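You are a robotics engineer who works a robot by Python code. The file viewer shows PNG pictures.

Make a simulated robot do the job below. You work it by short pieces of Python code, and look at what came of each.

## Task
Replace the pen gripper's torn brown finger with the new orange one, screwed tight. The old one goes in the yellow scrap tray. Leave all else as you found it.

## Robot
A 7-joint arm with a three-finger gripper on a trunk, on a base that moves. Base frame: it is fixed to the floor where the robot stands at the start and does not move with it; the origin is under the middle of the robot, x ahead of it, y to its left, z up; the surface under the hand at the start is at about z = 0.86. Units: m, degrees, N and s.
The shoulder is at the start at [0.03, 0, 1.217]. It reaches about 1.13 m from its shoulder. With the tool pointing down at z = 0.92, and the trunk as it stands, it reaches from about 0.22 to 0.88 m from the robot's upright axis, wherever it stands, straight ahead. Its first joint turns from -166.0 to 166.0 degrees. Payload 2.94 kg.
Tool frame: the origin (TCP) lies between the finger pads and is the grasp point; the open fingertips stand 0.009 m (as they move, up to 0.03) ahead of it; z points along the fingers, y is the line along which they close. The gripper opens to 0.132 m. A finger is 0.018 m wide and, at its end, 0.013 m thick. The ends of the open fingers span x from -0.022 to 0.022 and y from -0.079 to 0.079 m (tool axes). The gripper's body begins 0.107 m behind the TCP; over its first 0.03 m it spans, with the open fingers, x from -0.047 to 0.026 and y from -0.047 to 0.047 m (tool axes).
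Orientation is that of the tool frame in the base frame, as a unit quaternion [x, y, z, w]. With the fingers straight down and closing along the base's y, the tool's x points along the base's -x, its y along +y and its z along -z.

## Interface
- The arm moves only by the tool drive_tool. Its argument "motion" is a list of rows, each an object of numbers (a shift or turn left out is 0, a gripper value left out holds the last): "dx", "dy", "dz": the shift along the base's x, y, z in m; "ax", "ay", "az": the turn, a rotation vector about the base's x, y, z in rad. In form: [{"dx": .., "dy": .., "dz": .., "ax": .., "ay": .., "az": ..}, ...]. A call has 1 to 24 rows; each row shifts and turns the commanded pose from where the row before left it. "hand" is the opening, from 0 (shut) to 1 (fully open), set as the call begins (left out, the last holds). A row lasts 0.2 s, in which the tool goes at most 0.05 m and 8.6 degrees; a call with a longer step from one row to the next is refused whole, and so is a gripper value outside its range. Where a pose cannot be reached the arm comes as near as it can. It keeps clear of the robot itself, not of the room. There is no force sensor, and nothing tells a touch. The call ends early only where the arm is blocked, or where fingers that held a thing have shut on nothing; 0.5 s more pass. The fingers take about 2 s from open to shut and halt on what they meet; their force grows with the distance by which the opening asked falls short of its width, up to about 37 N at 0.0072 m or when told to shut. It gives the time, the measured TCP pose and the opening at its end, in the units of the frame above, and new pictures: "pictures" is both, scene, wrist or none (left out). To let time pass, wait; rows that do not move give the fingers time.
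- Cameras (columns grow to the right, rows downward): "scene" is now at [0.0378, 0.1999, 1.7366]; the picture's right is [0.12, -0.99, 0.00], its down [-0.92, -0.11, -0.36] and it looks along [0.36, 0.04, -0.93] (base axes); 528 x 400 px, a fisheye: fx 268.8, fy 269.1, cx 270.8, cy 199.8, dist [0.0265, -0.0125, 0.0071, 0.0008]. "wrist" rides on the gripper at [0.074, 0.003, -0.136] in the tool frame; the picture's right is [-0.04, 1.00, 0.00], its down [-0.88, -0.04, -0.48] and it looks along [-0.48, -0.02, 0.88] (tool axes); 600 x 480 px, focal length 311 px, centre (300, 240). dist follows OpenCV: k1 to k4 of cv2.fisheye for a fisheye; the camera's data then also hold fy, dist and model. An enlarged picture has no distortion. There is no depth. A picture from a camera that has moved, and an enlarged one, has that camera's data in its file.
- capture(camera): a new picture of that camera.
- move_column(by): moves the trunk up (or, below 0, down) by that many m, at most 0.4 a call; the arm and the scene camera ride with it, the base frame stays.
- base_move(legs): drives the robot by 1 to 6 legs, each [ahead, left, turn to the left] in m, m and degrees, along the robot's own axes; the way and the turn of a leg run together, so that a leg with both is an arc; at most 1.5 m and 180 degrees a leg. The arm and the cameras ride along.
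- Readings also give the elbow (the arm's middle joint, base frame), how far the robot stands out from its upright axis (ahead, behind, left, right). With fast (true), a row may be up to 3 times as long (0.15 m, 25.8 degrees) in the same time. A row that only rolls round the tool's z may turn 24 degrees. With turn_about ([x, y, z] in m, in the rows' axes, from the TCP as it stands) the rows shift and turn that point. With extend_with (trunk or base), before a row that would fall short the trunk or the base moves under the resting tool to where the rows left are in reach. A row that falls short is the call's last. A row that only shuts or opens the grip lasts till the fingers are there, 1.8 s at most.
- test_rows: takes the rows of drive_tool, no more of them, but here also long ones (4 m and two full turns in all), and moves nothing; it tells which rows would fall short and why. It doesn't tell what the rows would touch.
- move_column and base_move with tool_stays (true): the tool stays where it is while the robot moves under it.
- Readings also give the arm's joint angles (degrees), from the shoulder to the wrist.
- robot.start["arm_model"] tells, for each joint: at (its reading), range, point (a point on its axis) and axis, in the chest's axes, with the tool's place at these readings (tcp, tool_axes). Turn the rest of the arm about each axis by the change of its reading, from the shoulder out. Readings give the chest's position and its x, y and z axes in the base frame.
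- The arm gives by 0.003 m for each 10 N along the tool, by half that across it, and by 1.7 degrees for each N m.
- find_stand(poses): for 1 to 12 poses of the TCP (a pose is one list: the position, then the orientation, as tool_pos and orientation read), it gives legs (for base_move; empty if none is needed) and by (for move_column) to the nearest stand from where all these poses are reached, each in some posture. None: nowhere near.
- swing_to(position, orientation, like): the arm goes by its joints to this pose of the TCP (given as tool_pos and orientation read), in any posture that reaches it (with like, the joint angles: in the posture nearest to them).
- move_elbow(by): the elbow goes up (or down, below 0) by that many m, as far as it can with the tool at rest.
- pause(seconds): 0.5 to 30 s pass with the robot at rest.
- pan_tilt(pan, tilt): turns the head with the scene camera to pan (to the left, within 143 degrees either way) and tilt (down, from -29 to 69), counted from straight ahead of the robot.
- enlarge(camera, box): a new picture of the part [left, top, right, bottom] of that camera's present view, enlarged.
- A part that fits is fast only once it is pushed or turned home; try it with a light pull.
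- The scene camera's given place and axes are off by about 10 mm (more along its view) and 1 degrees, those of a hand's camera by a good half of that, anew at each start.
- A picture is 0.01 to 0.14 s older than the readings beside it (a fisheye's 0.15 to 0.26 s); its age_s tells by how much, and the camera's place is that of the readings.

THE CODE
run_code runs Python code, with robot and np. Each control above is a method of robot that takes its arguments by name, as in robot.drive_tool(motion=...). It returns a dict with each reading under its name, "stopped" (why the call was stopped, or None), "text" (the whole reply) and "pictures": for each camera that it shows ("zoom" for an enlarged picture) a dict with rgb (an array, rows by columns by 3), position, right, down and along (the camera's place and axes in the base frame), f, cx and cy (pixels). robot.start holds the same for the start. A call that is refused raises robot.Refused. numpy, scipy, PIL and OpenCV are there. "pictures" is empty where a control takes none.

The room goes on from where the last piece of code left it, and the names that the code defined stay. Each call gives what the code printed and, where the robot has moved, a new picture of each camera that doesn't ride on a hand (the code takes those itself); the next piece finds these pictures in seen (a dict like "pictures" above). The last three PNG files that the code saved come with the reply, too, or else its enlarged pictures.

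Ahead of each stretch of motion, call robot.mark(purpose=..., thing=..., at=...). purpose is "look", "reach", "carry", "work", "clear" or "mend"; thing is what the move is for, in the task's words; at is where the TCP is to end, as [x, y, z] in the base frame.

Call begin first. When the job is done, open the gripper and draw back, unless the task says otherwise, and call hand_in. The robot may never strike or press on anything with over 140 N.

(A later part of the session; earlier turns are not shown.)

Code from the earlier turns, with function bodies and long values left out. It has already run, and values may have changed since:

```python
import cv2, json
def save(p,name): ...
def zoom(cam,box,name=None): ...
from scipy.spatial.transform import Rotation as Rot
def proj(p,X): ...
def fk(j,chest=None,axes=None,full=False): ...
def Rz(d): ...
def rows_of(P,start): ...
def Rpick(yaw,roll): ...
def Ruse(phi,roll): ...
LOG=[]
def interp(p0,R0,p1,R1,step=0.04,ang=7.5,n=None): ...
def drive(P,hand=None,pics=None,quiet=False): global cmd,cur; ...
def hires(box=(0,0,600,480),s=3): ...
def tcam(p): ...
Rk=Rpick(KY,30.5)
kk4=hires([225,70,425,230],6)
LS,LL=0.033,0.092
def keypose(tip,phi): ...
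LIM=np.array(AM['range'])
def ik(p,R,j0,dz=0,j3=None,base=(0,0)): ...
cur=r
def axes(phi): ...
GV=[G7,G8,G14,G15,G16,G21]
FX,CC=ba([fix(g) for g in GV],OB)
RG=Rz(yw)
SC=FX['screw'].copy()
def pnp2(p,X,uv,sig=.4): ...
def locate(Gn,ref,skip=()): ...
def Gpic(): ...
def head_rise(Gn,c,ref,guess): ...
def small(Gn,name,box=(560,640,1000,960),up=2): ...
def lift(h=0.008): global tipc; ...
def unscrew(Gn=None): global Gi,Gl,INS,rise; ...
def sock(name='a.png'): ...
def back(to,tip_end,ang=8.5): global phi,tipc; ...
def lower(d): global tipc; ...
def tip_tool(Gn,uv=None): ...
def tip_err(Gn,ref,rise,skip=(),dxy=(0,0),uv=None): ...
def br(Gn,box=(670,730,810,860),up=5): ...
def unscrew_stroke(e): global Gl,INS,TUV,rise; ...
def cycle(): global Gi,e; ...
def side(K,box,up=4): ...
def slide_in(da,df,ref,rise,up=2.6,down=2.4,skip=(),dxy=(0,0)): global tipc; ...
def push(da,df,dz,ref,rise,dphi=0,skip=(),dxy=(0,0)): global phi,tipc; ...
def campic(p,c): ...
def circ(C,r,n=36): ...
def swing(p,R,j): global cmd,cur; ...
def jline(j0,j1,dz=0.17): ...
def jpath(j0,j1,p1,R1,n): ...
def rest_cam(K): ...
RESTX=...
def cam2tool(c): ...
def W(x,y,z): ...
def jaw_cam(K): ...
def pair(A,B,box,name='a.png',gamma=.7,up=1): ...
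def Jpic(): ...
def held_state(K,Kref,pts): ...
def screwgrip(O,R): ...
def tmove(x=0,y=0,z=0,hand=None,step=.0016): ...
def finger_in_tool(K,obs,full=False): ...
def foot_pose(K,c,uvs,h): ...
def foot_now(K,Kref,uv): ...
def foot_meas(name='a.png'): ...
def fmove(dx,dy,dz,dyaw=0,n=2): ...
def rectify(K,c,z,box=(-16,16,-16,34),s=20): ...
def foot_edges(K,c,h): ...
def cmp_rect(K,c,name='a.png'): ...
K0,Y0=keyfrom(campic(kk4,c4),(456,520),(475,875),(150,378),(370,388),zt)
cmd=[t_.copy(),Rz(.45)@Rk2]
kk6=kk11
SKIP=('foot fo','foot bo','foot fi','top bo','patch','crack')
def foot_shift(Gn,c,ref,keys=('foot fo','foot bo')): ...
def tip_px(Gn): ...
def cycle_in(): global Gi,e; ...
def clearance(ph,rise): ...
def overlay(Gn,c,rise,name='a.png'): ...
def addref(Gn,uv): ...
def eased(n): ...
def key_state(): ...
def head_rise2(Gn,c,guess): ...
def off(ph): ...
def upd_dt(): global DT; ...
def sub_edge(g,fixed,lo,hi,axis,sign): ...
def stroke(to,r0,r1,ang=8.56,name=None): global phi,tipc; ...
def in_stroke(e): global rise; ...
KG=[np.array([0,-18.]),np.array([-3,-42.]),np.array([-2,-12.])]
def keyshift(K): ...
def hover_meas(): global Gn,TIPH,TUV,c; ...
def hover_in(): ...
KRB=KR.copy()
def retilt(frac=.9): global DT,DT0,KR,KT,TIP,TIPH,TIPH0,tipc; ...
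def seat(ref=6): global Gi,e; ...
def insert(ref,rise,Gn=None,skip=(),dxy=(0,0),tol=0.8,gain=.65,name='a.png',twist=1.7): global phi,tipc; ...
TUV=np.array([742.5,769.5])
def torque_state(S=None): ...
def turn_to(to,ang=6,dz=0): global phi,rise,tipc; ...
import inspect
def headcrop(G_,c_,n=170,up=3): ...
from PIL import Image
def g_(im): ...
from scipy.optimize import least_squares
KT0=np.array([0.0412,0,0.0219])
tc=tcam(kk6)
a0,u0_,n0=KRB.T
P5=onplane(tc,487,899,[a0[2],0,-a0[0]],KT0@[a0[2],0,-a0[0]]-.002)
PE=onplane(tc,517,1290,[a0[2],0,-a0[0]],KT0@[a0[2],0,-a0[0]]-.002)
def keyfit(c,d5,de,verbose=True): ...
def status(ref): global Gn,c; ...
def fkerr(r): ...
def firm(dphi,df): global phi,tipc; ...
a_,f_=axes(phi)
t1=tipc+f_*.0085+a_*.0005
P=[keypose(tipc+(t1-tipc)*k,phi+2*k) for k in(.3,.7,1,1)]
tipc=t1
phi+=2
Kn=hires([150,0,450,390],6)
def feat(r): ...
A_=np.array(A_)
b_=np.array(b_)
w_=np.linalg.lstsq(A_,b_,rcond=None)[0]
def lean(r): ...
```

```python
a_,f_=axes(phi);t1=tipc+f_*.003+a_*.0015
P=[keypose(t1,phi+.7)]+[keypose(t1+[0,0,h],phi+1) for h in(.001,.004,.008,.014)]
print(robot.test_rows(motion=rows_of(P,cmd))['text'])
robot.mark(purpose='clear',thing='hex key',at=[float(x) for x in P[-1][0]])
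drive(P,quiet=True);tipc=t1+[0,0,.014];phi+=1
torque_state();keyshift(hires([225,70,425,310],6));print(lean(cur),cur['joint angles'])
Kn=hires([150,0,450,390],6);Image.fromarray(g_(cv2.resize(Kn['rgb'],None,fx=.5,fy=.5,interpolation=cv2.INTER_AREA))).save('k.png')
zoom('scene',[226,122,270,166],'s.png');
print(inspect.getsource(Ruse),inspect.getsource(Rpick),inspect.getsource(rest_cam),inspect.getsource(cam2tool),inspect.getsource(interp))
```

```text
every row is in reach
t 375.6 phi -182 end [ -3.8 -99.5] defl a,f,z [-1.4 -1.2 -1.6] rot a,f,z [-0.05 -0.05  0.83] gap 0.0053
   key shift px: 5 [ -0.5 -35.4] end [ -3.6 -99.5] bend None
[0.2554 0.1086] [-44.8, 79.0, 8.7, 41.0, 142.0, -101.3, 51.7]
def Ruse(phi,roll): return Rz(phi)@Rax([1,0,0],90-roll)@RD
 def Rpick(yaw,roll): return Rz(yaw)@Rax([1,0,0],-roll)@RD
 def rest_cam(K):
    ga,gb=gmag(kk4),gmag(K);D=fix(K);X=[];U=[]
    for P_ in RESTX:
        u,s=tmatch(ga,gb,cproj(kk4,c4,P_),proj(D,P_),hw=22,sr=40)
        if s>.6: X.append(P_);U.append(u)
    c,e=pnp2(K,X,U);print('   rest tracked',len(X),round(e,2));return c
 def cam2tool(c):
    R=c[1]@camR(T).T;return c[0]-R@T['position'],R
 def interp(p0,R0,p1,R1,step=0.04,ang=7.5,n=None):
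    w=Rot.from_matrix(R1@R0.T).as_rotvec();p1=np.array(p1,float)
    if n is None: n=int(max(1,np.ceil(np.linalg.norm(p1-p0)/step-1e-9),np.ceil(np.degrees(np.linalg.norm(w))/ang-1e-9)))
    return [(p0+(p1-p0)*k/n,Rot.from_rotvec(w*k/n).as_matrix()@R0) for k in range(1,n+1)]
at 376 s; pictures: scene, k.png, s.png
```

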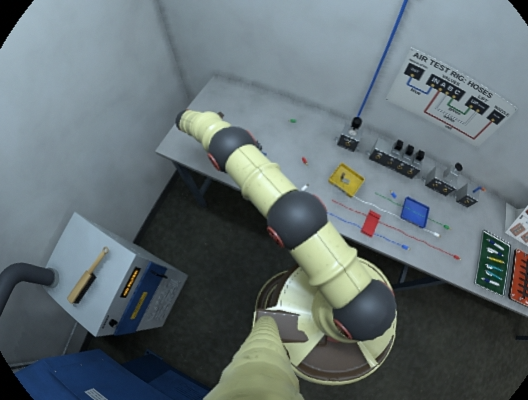

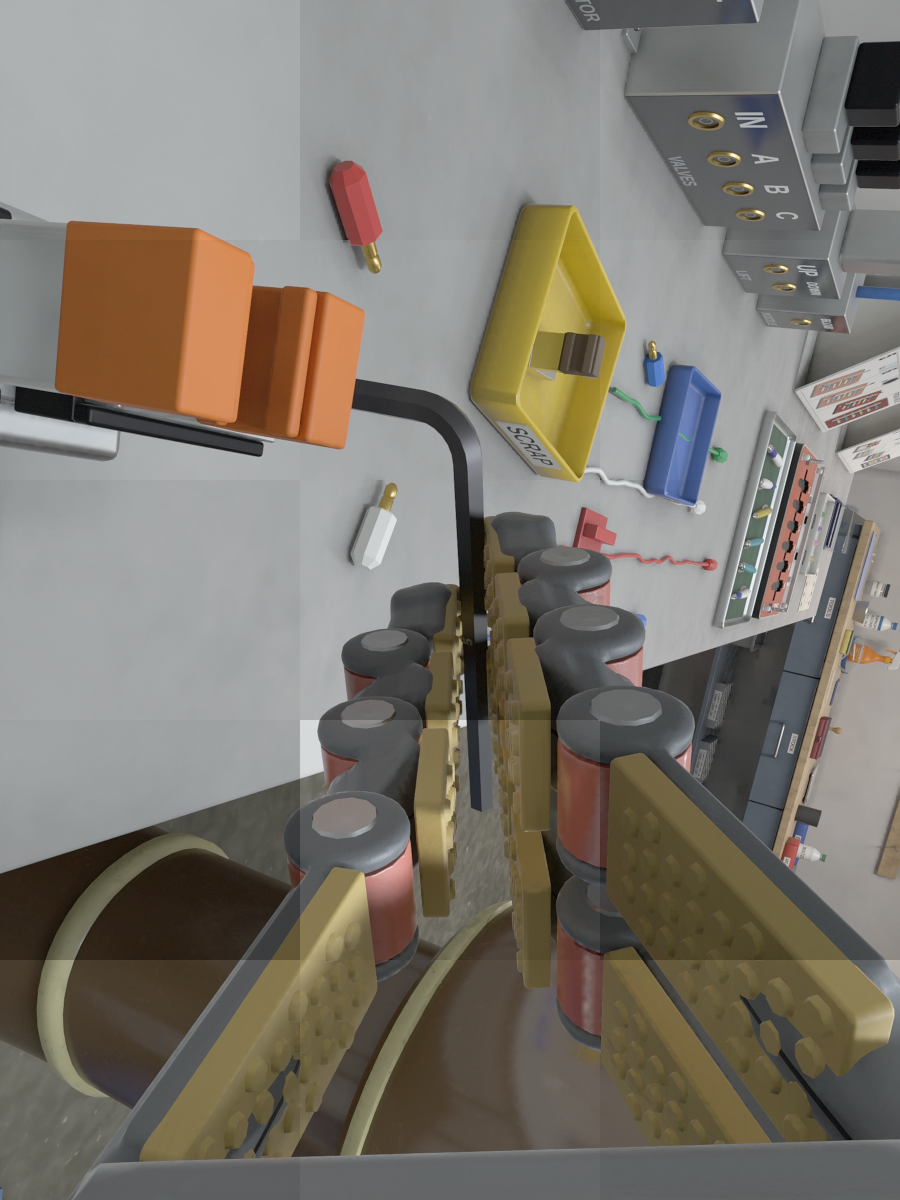

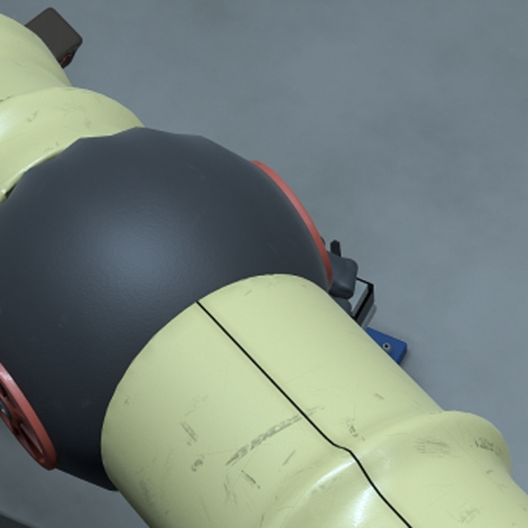

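```python
te=tipc+[0,0,.002]
robot.mark(purpose='carry',thing='hex key',at=[float(x) for x in keypose(te,-139)[0]])
back(-139,te)
Gf=Gpic();cf=locate(Gf,1,SKIP)
Image.fromarray(np.hstack([headcrop(GV[1],CC[1],130),headcrop(Gf,cf,130)])).save('h.png')
Image.fromarray(np.hstack([cv2.resize(x['rgb'],None,fx=.6,fy=.6,interpolation=cv2.INTER_AREA) for x in (GV[1],Gf)])).save('g1.png')
print(cur['joint angles'],keyshift(hires([225,70,425,310],6)))
```

```text
tracked 7 median px 0.24
   key shift px: 5 [ -1.6 -35.7] end [  -4.8 -100.1] bend [-39.2  45.3]
[-49.4, 51.1, 28.2, 75.4, 109.6, -67.7, 58.0] [array([ -1.6, -35.7]), array([  -4.8, -100.1]), array([-39.2,  45.3])]
at 377 s; pictures: scene, h.png, g1.png
```

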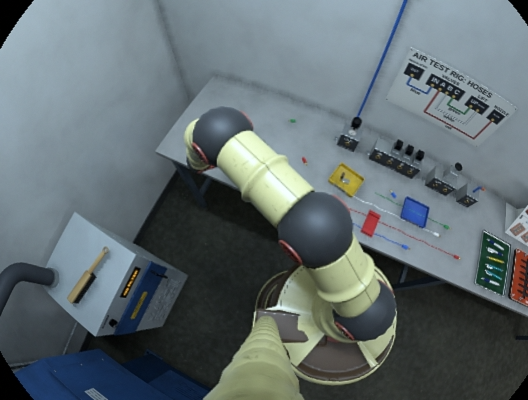

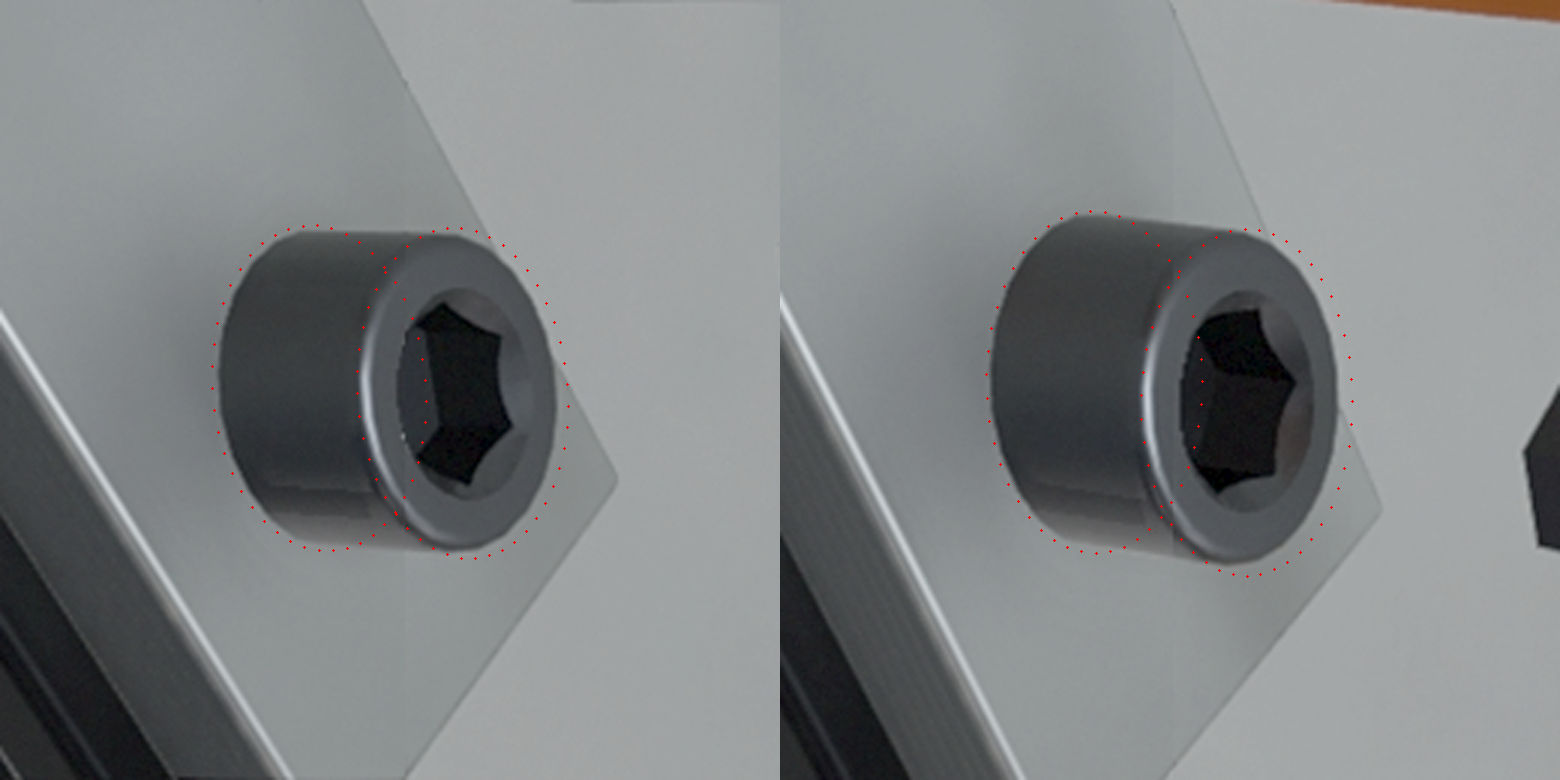

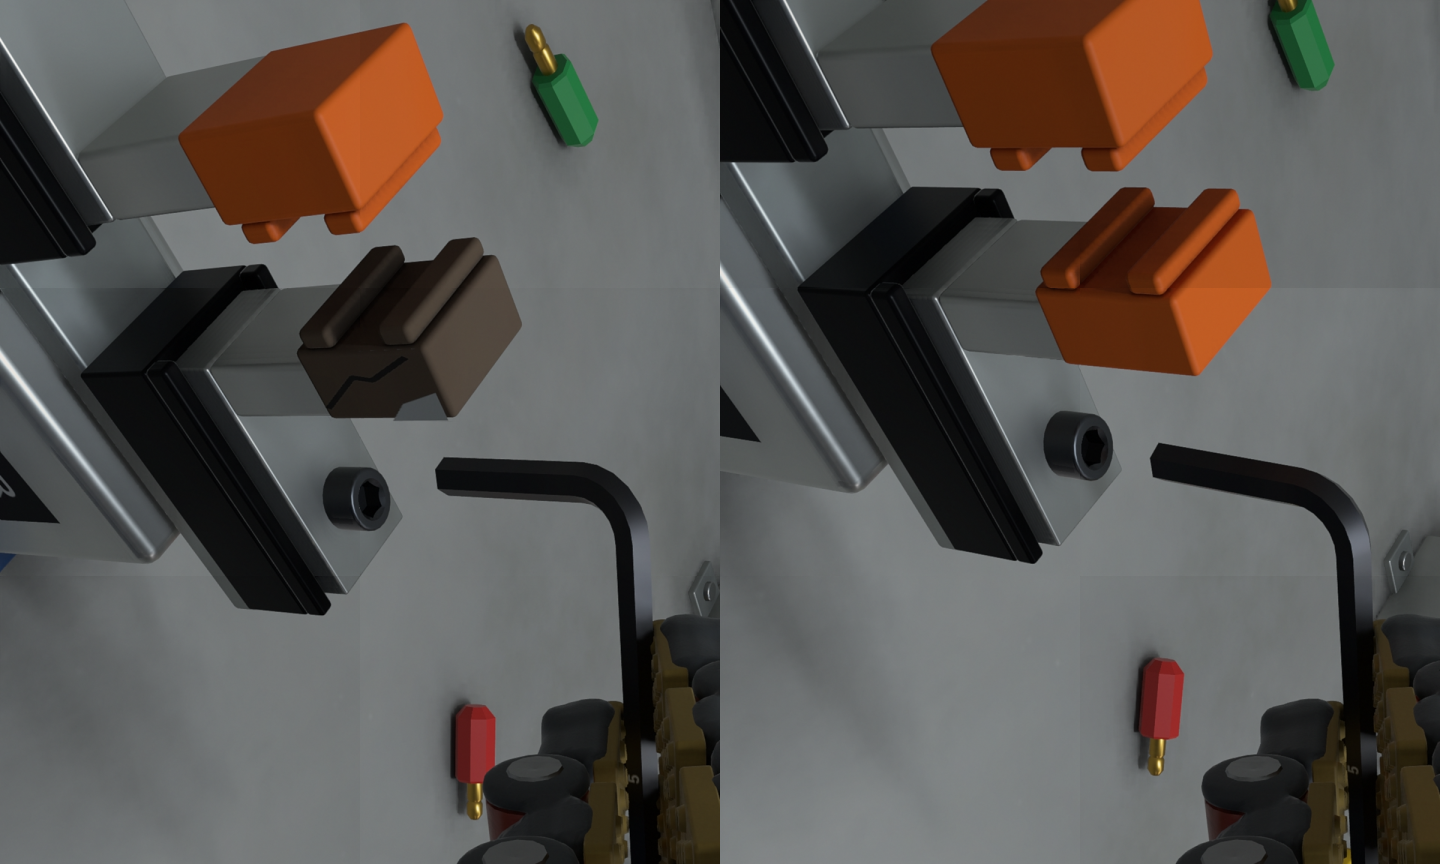

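```python
print(np.round((np.array(RESTX)-K0)@Rz(Y0)*1e3,1),K0,Y0,TUV)
print(Rk@KRB)
Image.fromarray(g_(kk4['rgb'])).save('k4.png')
Image.fromarray(g_(cv2.resize(kk6['rgb'],None,fx=.7,fy=.7))).save('k6.png')
zoom('scene',[350,200,394,244],'s.png');
uv=tip_px(Gf);print(uv)
```

```text
[[ -8.6  10.6  -2.8]
 [ 10.3  10.2  -2.8]
 [ -8.8 -40.1  -2.8]
 [-12.8  12.5 -14.1]
 [-13.  -42.3 -14.1]
 [ 10.4 -40.3  -2.8]
 [ 10.3  10.4 -14.1]
 [  3.1  13.5 -14.1]] [ 0.3642 -0.1665  0.8776] -22.45774369783211 [742.5 769.5]
[[ 0.9281  0.3717 -0.0202]
 [-0.3707  0.9279  0.0397]
 [ 0.0335 -0.0294  0.999 ]]
[736.5    779.1889]
at 377 s; pictures: k4.png, k6.png, s.png
```

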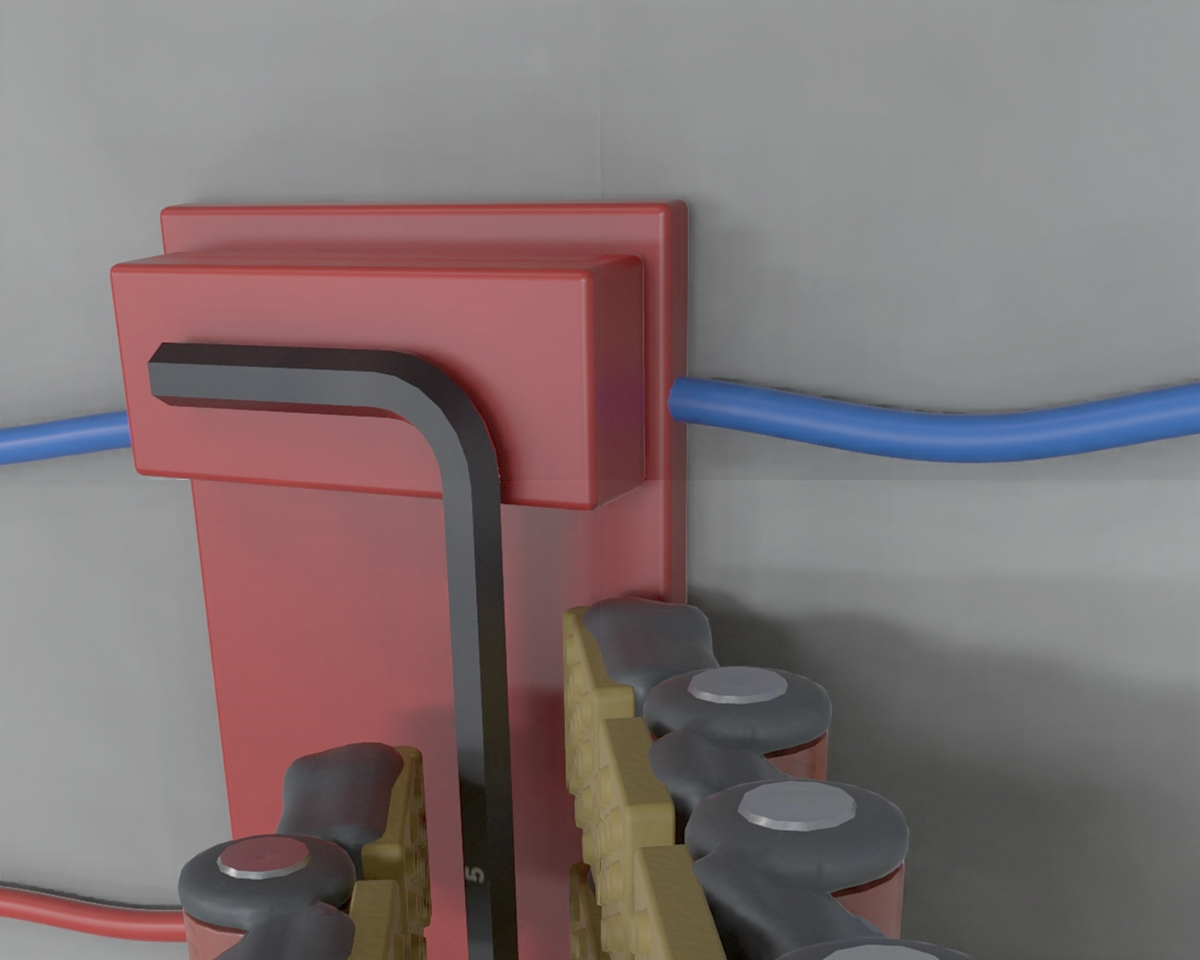

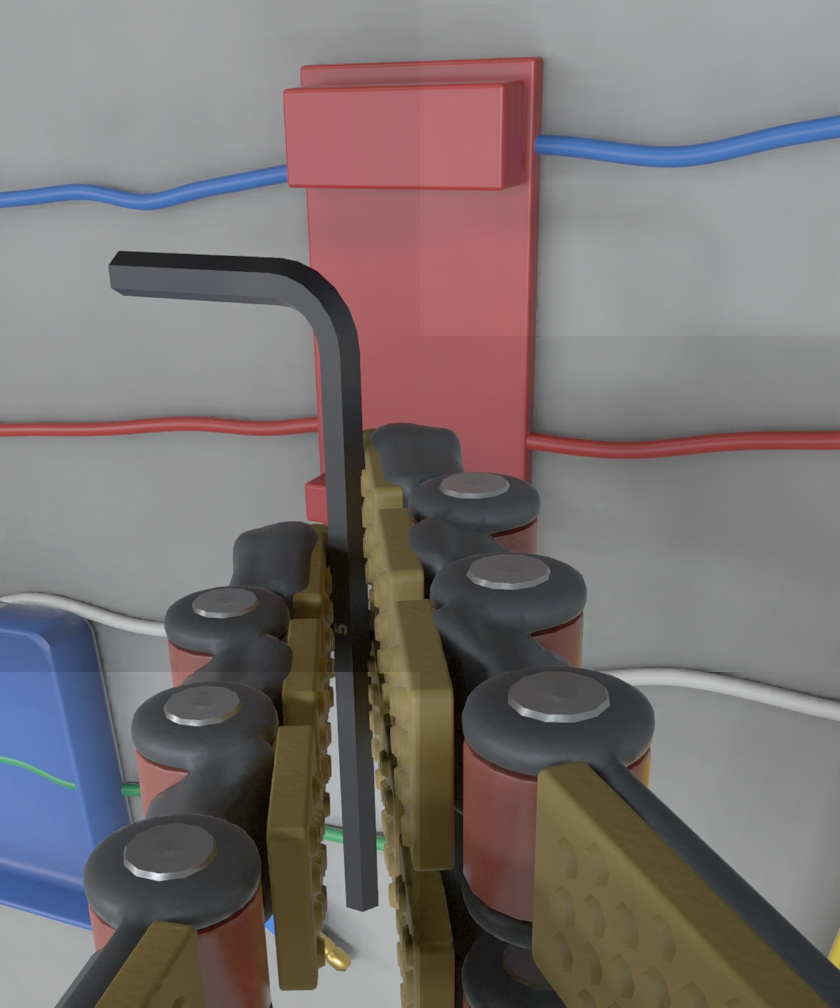

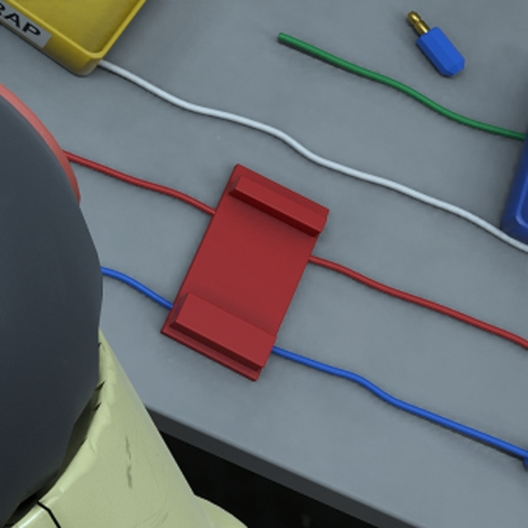

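```python
tg=tcam(Gf);tip0=KT0-u0_*LS
dtip=np.array([723-(157+570),768-(395+420)])   # the tip's end face: now, against the moment of the grasp
Image.fromarray(g_(np.hstack([cv2.resize(kk6['rgb'][280:480,80:280],None,fx=4,fy=4),cv2.resize(Gf['rgb'][700:900,650:850],None,fx=4,fy=4)]))).save('t.png')
def Tq(q,X): return KT0+[q[0]*1e-3,0,q[1]*1e-3]+Rot.from_rotvec([0,q[2],0]).as_matrix()@(X-KT0)
def res(q): return [proj(tc,Tq(q,P5))[1]-899-KG[0][1],proj(tc,Tq(q,PE))[1]-1290-KG[1][1],*(proj(tg,Tq(q,tip0))-proj(tg,tip0)-dtip)*[.1,1]]
o=least_squares(res,[0,0,0.]);qk=o.x;KTn=Tq(qk,KT0);print(KTn*1e3,np.degrees(qk[2]),o.fun)
Rp=Rk@Rot.from_rotvec([0,-(qk[2]-np.radians(1.2)),0]).as_matrix();tp=K0-Rp@KTn;print(tp,Rp)
j0=np.array(cur['joint angles']);ch=np.array(cur['chest position'])
hov2=tp-Rp[:,2]*.04+[0,0,.05]
for js in ([2,14,59,89,-48,40,64],[-30,30,40,90,110,-50,-110],[-20,20,30,90,-48,40,64]):
    j,e_=ik(hov2,Rp,np.array(js,float),0.17);print(j.round(),e_)
    P=jpath(j0,j,hov2,Rp,10);print(np.round([np.r_[p,R[:,2]] for p,R in P],3))
print(LIM)
```

```text
[42.5994  0.     15.833 ] 13.716397002676876 [-0.1358  0.0332 -1.2894  0.1048]
[ 0.4043 -0.1697  0.8989] [[-0.943   0.3328  0.0085]
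 [ 0.2756  0.7948 -0.5407]
 [-0.1867 -0.5075 -0.8412]]
[  0.   3.  79.  85. -72.  35.  87.] 0.0025220487195328047
[[ 0.656  0.297  1.043  0.722 -0.476 -0.502]
 [ 0.692  0.301  1.039  0.794 -0.265 -0.547]
 [ 0.698  0.299  1.027  0.781 -0.071 -0.62 ]
 [ 0.679  0.285  1.007  0.695  0.074 -0.716]
 [ 0.639  0.252  0.984  0.553  0.146 -0.82 ]
 [ 0.586  0.198  0.962  0.384  0.131 -0.914]
 [ 0.528  0.125  0.948  0.218  0.034 -0.975]
 [ 0.474  0.037  0.945  0.086 -0.131 -0.988]
 [ 0.431 -0.057  0.957  0.011 -0.334 -0.942]
 [ 0.404 -0.148  0.983  0.009 -0.541 -0.841]]
[  0.  16.  61.  97.  98. -33. -81.] 0.0027689062160387015
[[ 0.602  0.24   1.036  0.521 -0.684 -0.511]
 [ 0.605  0.184  1.031  0.468 -0.693 -0.548]
 [ 0.6    0.129  1.025  0.413 -0.697 -0.586]
 [ 0.589  0.077  1.02   0.356 -0.695 -0.624]
 [ 0.571  0.027  1.014  0.297 -0.688 -0.662]
 [ 0.546 -0.018  1.007  0.238 -0.673 -0.7  ]
 [ 0.517 -0.059  1.001  0.178 -0.651 -0.738]
 [ 0.483 -0.095  0.995  0.119 -0.622 -0.774]
 [ 0.445 -0.125  0.989  0.062 -0.585 -0.808]
 [ 0.404 -0.148  0.983  0.009 -0.541 -0.841]]
[  0.  12.  66.  94. -79.  33.  96.] 0.003794454668324567
[[ 0.657  0.297  1.041  0.727 -0.474 -0.497]
 [ 0.691  0.302  1.035  0.797 -0.259 -0.545]
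 [ 0.696  0.301  1.019  0.778 -0.063 -0.625]
 [ 0.674  0.287  0.996  0.681  0.082 -0.728]
 [ 0.631  0.253  0.971  0.527  0.149 -0.837]
 [ 0.575  0.197  0.95   0.347  0.128 -0.929]
 [ 0.516  0.122  0.938  0.175  0.023 -0.984]
 [ 0.463  0.033  0.939  0.047 -0.146 -0.988]
 [ 0.425 -0.061  0.955 -0.013 -0.346 -0.938]
 [ 0.404 -0.148  0.983  0.009 -0.541 -0.841]]
[[-164.  164.]
 [ -84.  118.]
 [ -26.   95.]
 [   2.  147.]
 [-164.  164.]
 [-115.  115.]
 [-172.  172.]]
at 377 s; pictures: t.png
```

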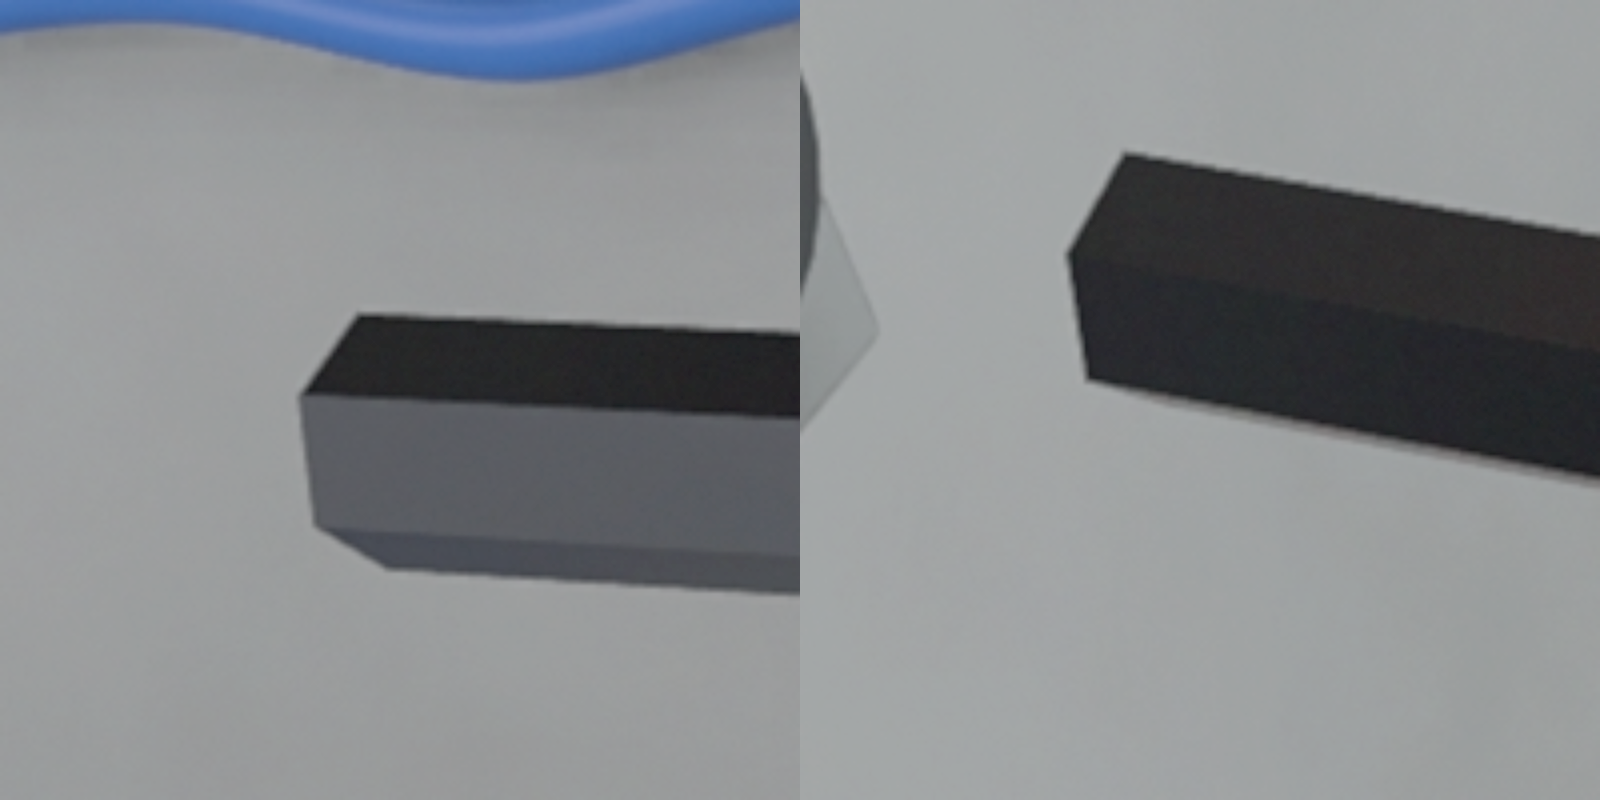

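```python
j,e_=ik(hov2,Rp,np.array([-30,30,40,90,110,-50,-110.]),0.17)
n=19;P=jpath(j0,j,hov2,Rp,n)
P=[(p+[0,0,.03*np.sin(np.pi*((i+1)/n)**.6)],R) for i,(p,R) in enumerate(P)]
h20=tp+[0,0,.02]
P+=[(hov2+(h20-hov2)*[kx,kx,kz],Rp) for kx,kz in((.6,.3),(.9,.62),(1,.87),(1,1))]
tr=robot.test_rows(motion=rows_of(P,cmd));print(tr['text'])
rr=rows_of(P,cmd);print(max(np.degrees(np.linalg.norm([r_['ax'],r_['ay'],r_['az']])) for r_ in rr),max(np.linalg.norm([r_['dx'],r_['dy'],r_['dz']]) for r_ in rr))
print(np.round([(p+R@Tq(qk,tip0)-SC)@RG*1e3 for p,R in P[:3]]))
assert 'every row is in reach' in tr['text']
robot.mark(purpose='carry',thing='hex key',at=[float(x) for x in tp])
drive(P)
Kh=hires([225,70,425,310],6);Image.fromarray(g_(cv2.resize(Kh['rgb'],None,fx=.7,fy=.7))).save('k.png')
cr=rest_cam(Kh);tr_,Rr_=cam2tool(cr);print((tr_-cmd[0])*1e3,np.degrees(Rot.from_matrix(Rr_@cmd[1].T).as_rotvec()));keyshift(Kh)
zoom('scene',[350,200,394,244],'s.png');
```

```text
every row is in reach
7.39997573041919 0.032634655942864035
[[  9. -31.  20.]
 [ 17. -61.  20.]
 [ 22. -92.  17.]]
t 383.2 pos [0.4028, -0.1668, 0.9188] gap 0.0053 J [3.7, 43.9, 32.0, 111.3, 76.0, -33.8, -58.1] stop None
   err mm [-1.4816  2.9187 -0.0932] deg [-0.0659  0.8543 -0.2724]
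   rest tracked 5 0.18
[1.7087 5.6872 0.9465] [-0.0258  1.0141 -0.3682]
   key shift px: 5 [ -1.8 -35.2] end [ -5.3 -99.9] bend None
at 383 s; pictures: scene, k.png, s.png
```

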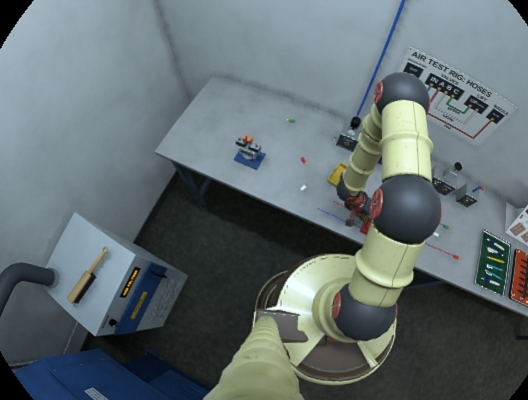

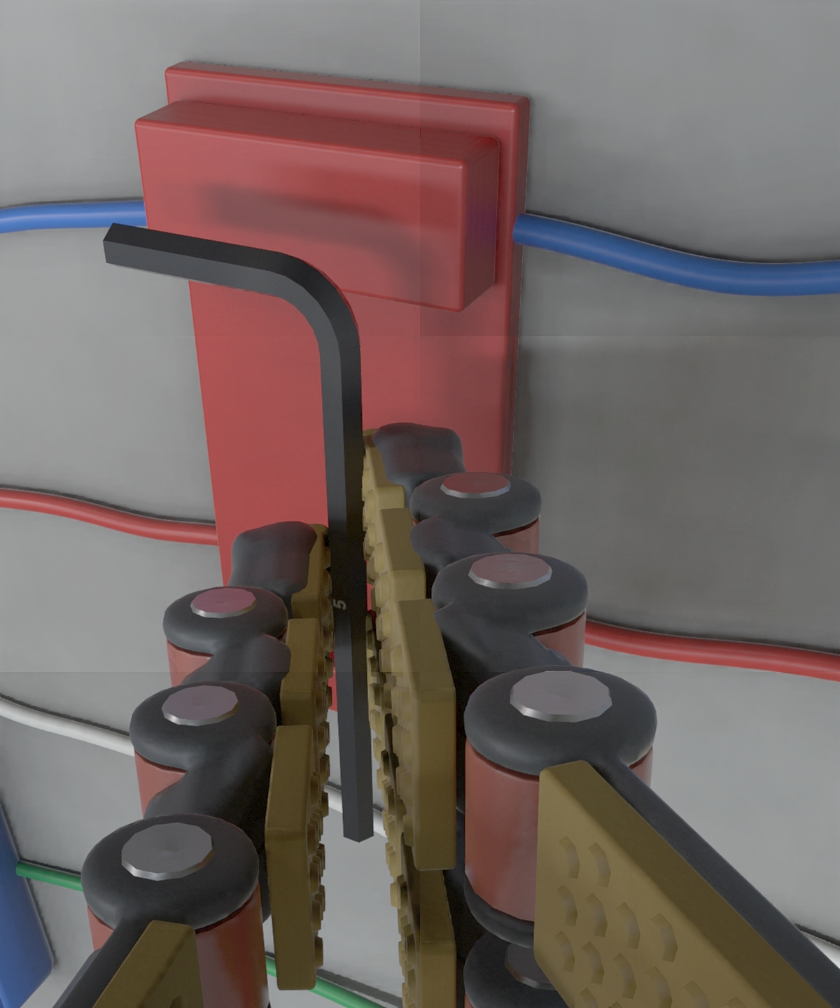

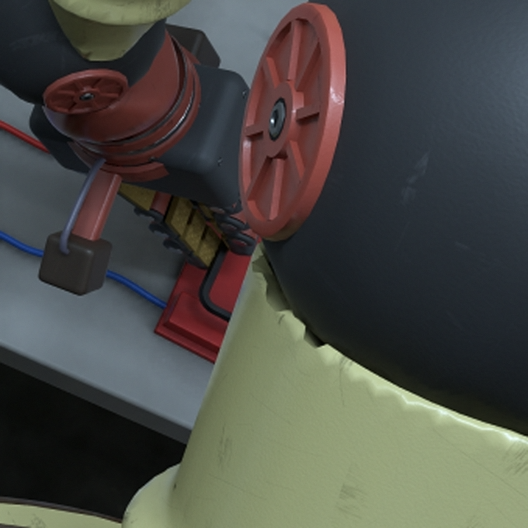

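```python
cmd=[tr_-[0,0,.0004],Rot.from_matrix(Rr_).as_matrix()]
tgt=tp+[0,0,.0008];p0=cmd[0].copy()
P=[(p0+(tgt-p0)*[kx,kx,kz],Rp) for kx,kz in((.7,.35),(1,.7),(1,.9),(1,1),(1,1))]
robot.mark(purpose='carry',thing='hex key',at=[float(x) for x in tgt])
drive(P)
Kh=hires([225,70,425,310],6);Image.fromarray(g_(Kh['rgb'])).save('k.png')
cr=rest_cam(Kh);tr_,Rr_=cam2tool(cr);print((tr_+Rr_@KTn-K0)*1e3,np.degrees(Rot.from_matrix(Rr_@cmd[1].T).as_rotvec()));keyshift(Kh);print(lean(cur))
zoom('scene',[350,200,394,244],'s.png');
```

```text
t 384.3 pos [0.4033, -0.1752, 0.9] gap 0.0053 J [4.7, 45.4, 34.5, 108.7, 71.0, -34.5, -54.0] stop None
   err mm [-0.9816 -5.4813  0.3068] deg [ 0.0035 -0.0494 -0.0067]
   rest tracked 3 0.2
[ 1.1849 -2.665  -0.4314] [-0.0552 -0.0772  0.1387]
   key shift px: 5 [ -1.6 -35. ] end [  -4.4 -100.3] bend None
[-0.0109  0.3157]
at 384 s; pictures: scene, k.png, s.png
```

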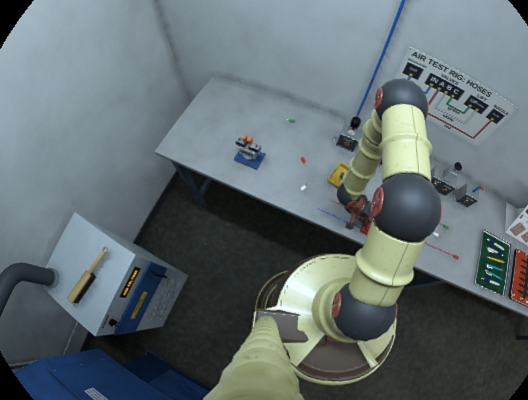

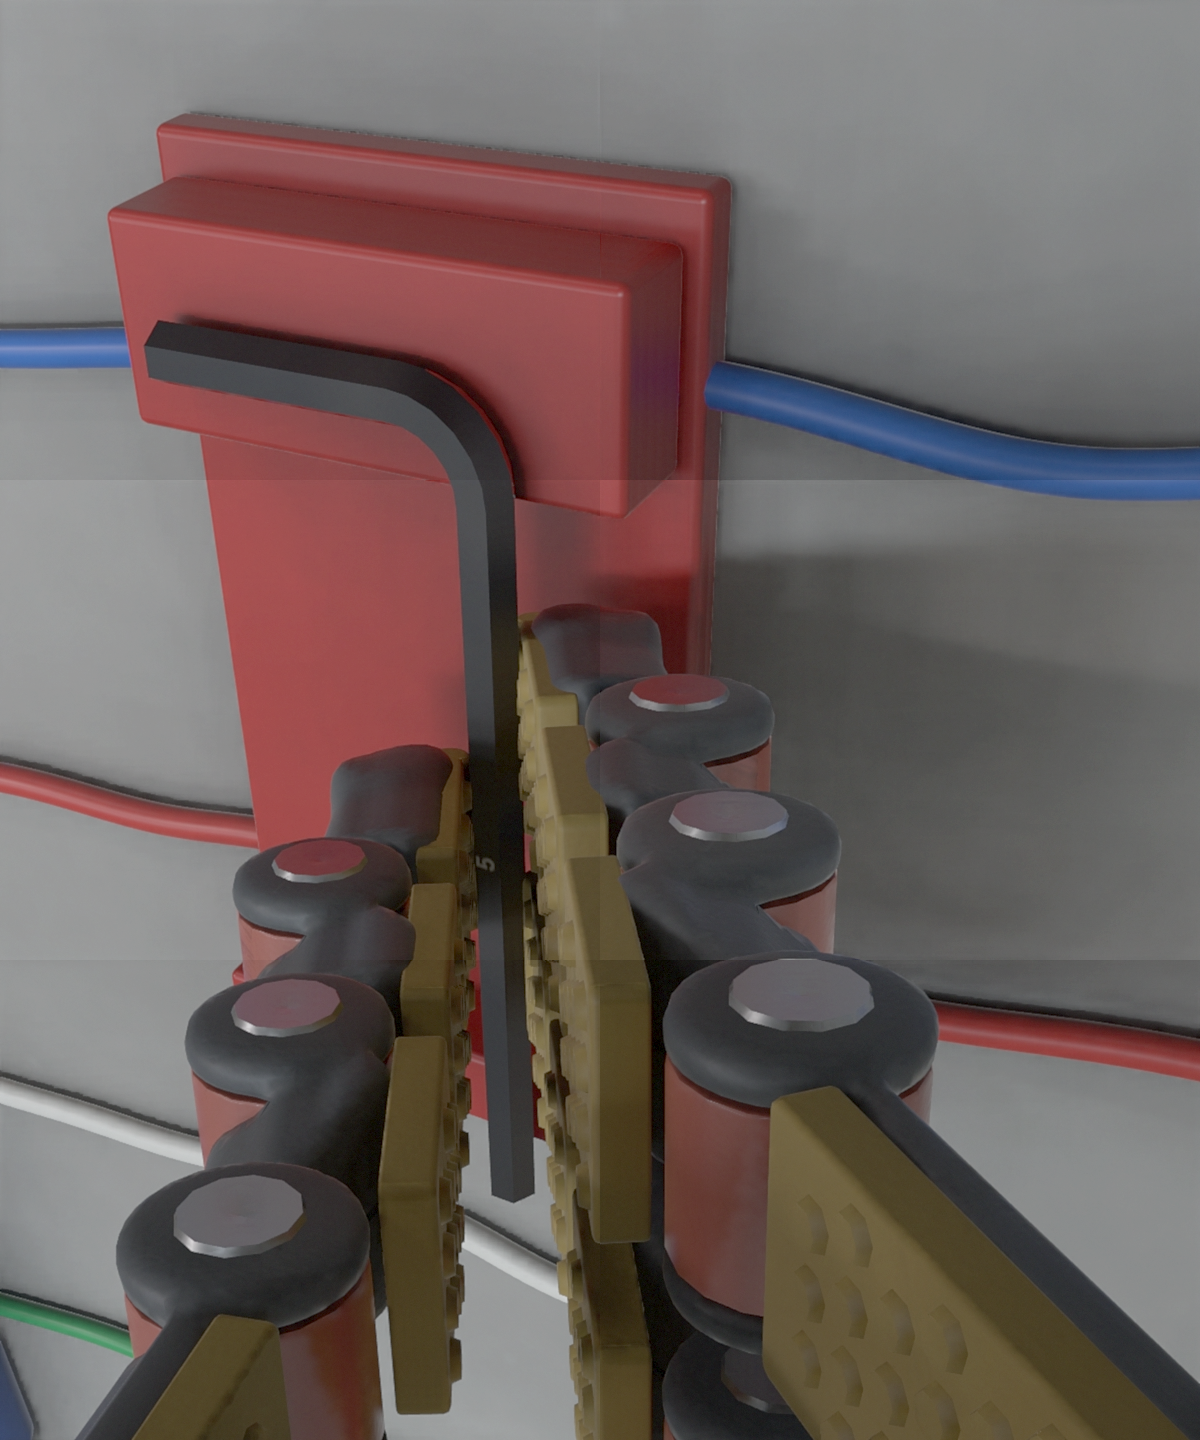

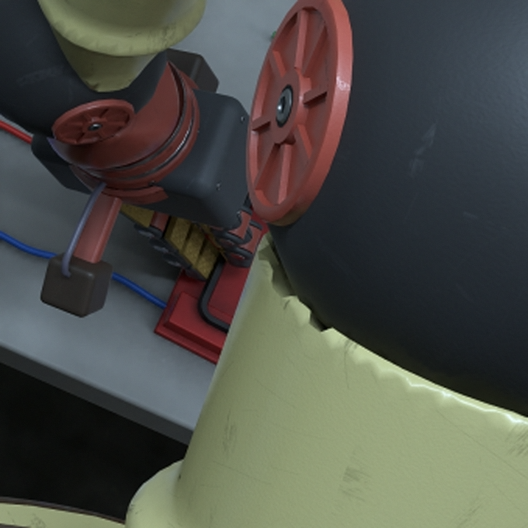

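```python
p0=cmd[0].copy();zt=Rp[:,2]
pend=p0-zt*.09+[0,0,.09]
robot.mark(purpose='clear',thing='hex key',at=[float(x) for x in pend])
drive([(p0,Rp)],hand=.014/.132)
Kh=hires([225,70,425,310],6);Image.fromarray(g_(cv2.resize(Kh['rgb'],None,fx=.7,fy=.7))).save('k.png')
assert cur['finger_gap']>.011
P=[(p0-zt*d,Rp) for d in(.004,.012,.025,.04)]
P2=[(p0-zt*.06+[0,0,.025],Rp),(p0-zt*.078+[0,0,.058],Rp),(p0-zt*.087+[0,0,.082],Rp),(pend,Rp)]
print(robot.test_rows(motion=rows_of(P+P2,cmd))['text'])
drive(P);drive(P2,hand=1,pics='wrist')
save(cur['pictures']['wrist'],'w.png')
zoom('scene',[350,200,394,244],'s.png');
```

```text
t 385.1 pos [0.403, -0.174, 0.8996] gap 0.0139 J [4.7, 45.5, 34.5, 108.7, 71.1, -34.5, -54.0] stop None
   err mm [-1.2816 -4.2813 -0.0932] deg [ 0.0035 -0.0494 -0.0067]
every row is in reach
t 386.4 pos [0.4011, -0.1533, 0.9317] gap 0.0139 J [1.4, 41.8, 32.6, 113.0, 75.8, -33.7, -55.9] stop None
   err mm [-2.8406 -5.2106 -1.6393] deg [ 0.0035 -0.0494 -0.0067]
t 388.3 pos [0.4011, -0.124, 1.0636] gap 0.123 J [-2.9, 28.3, 20.0, 128.8, 95.6, -32.7, -74.3] stop None
   err mm [-2.4143 -2.9472 -1.7968] deg [ 0.2033 -0.2335  0.3038]
at 388 s; pictures: scene, k.png, w.png, s.png
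```

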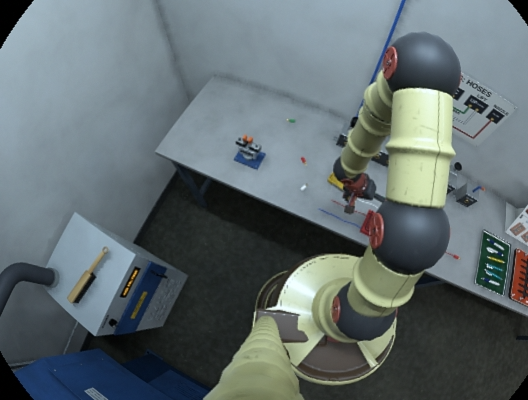

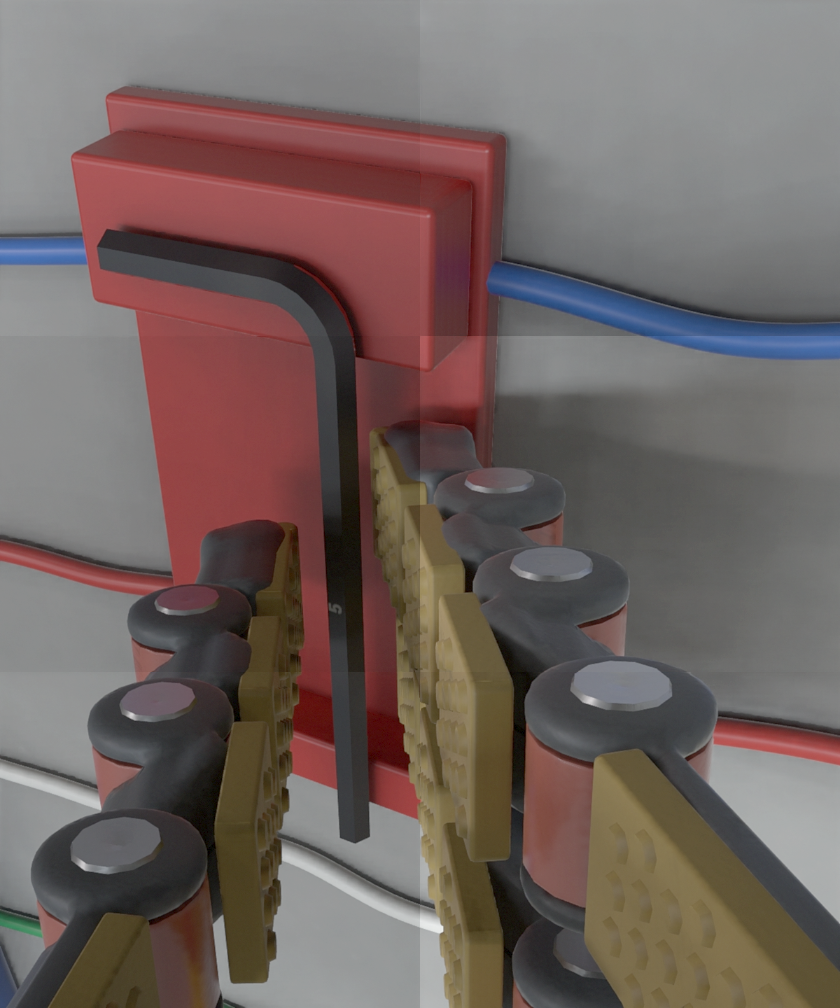

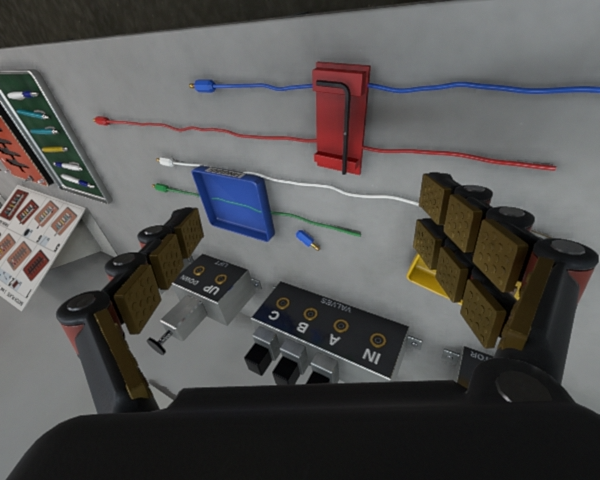

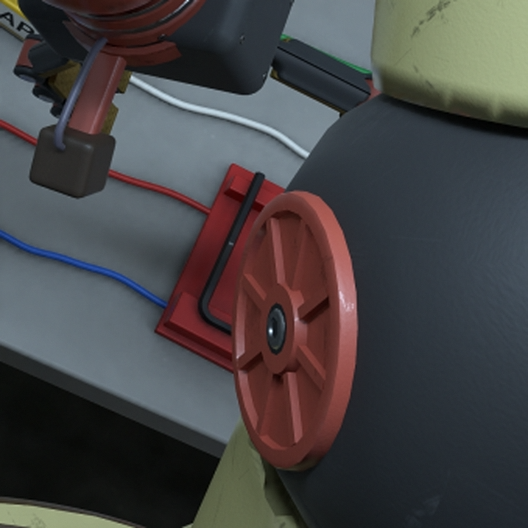

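```python
zoom('scene',[226,126,274,174],'a.png')
Image.fromarray(np.hstack([cv2.resize(x,None,fx=1.6,fy=1.6,interpolation=cv2.INTER_CUBIC) for x in (robot.start['pictures']['scene']['rgb'],seen['scene']['rgb'])])).save('b.png')
zoom('wrist',[390,220,560,356],'c.png');
```

```text
at 388 s; pictures: a.png, b.png, c.png
```

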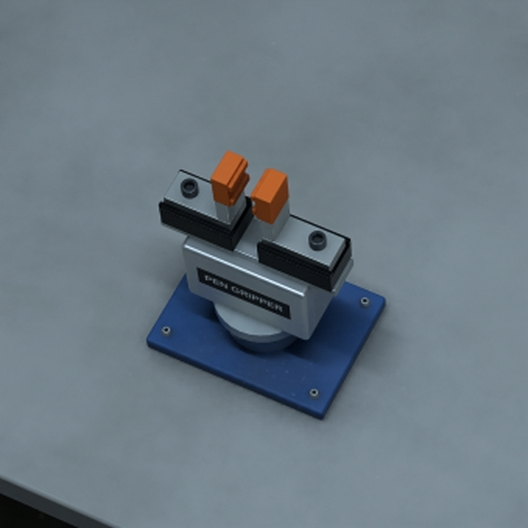

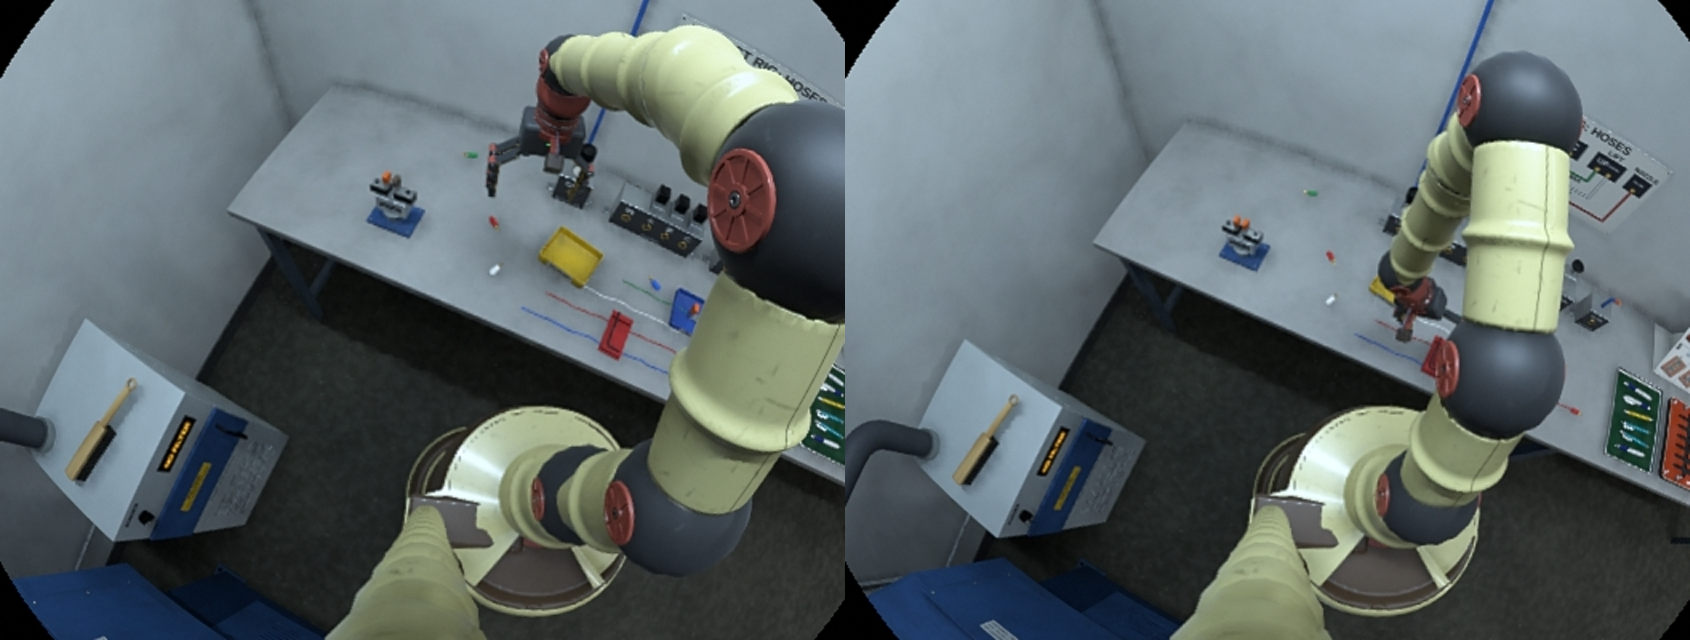

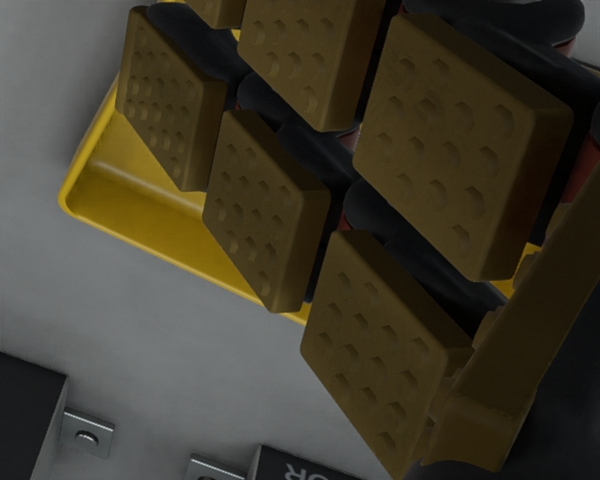

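Request:
hand_in()

```text
Handed in.
```

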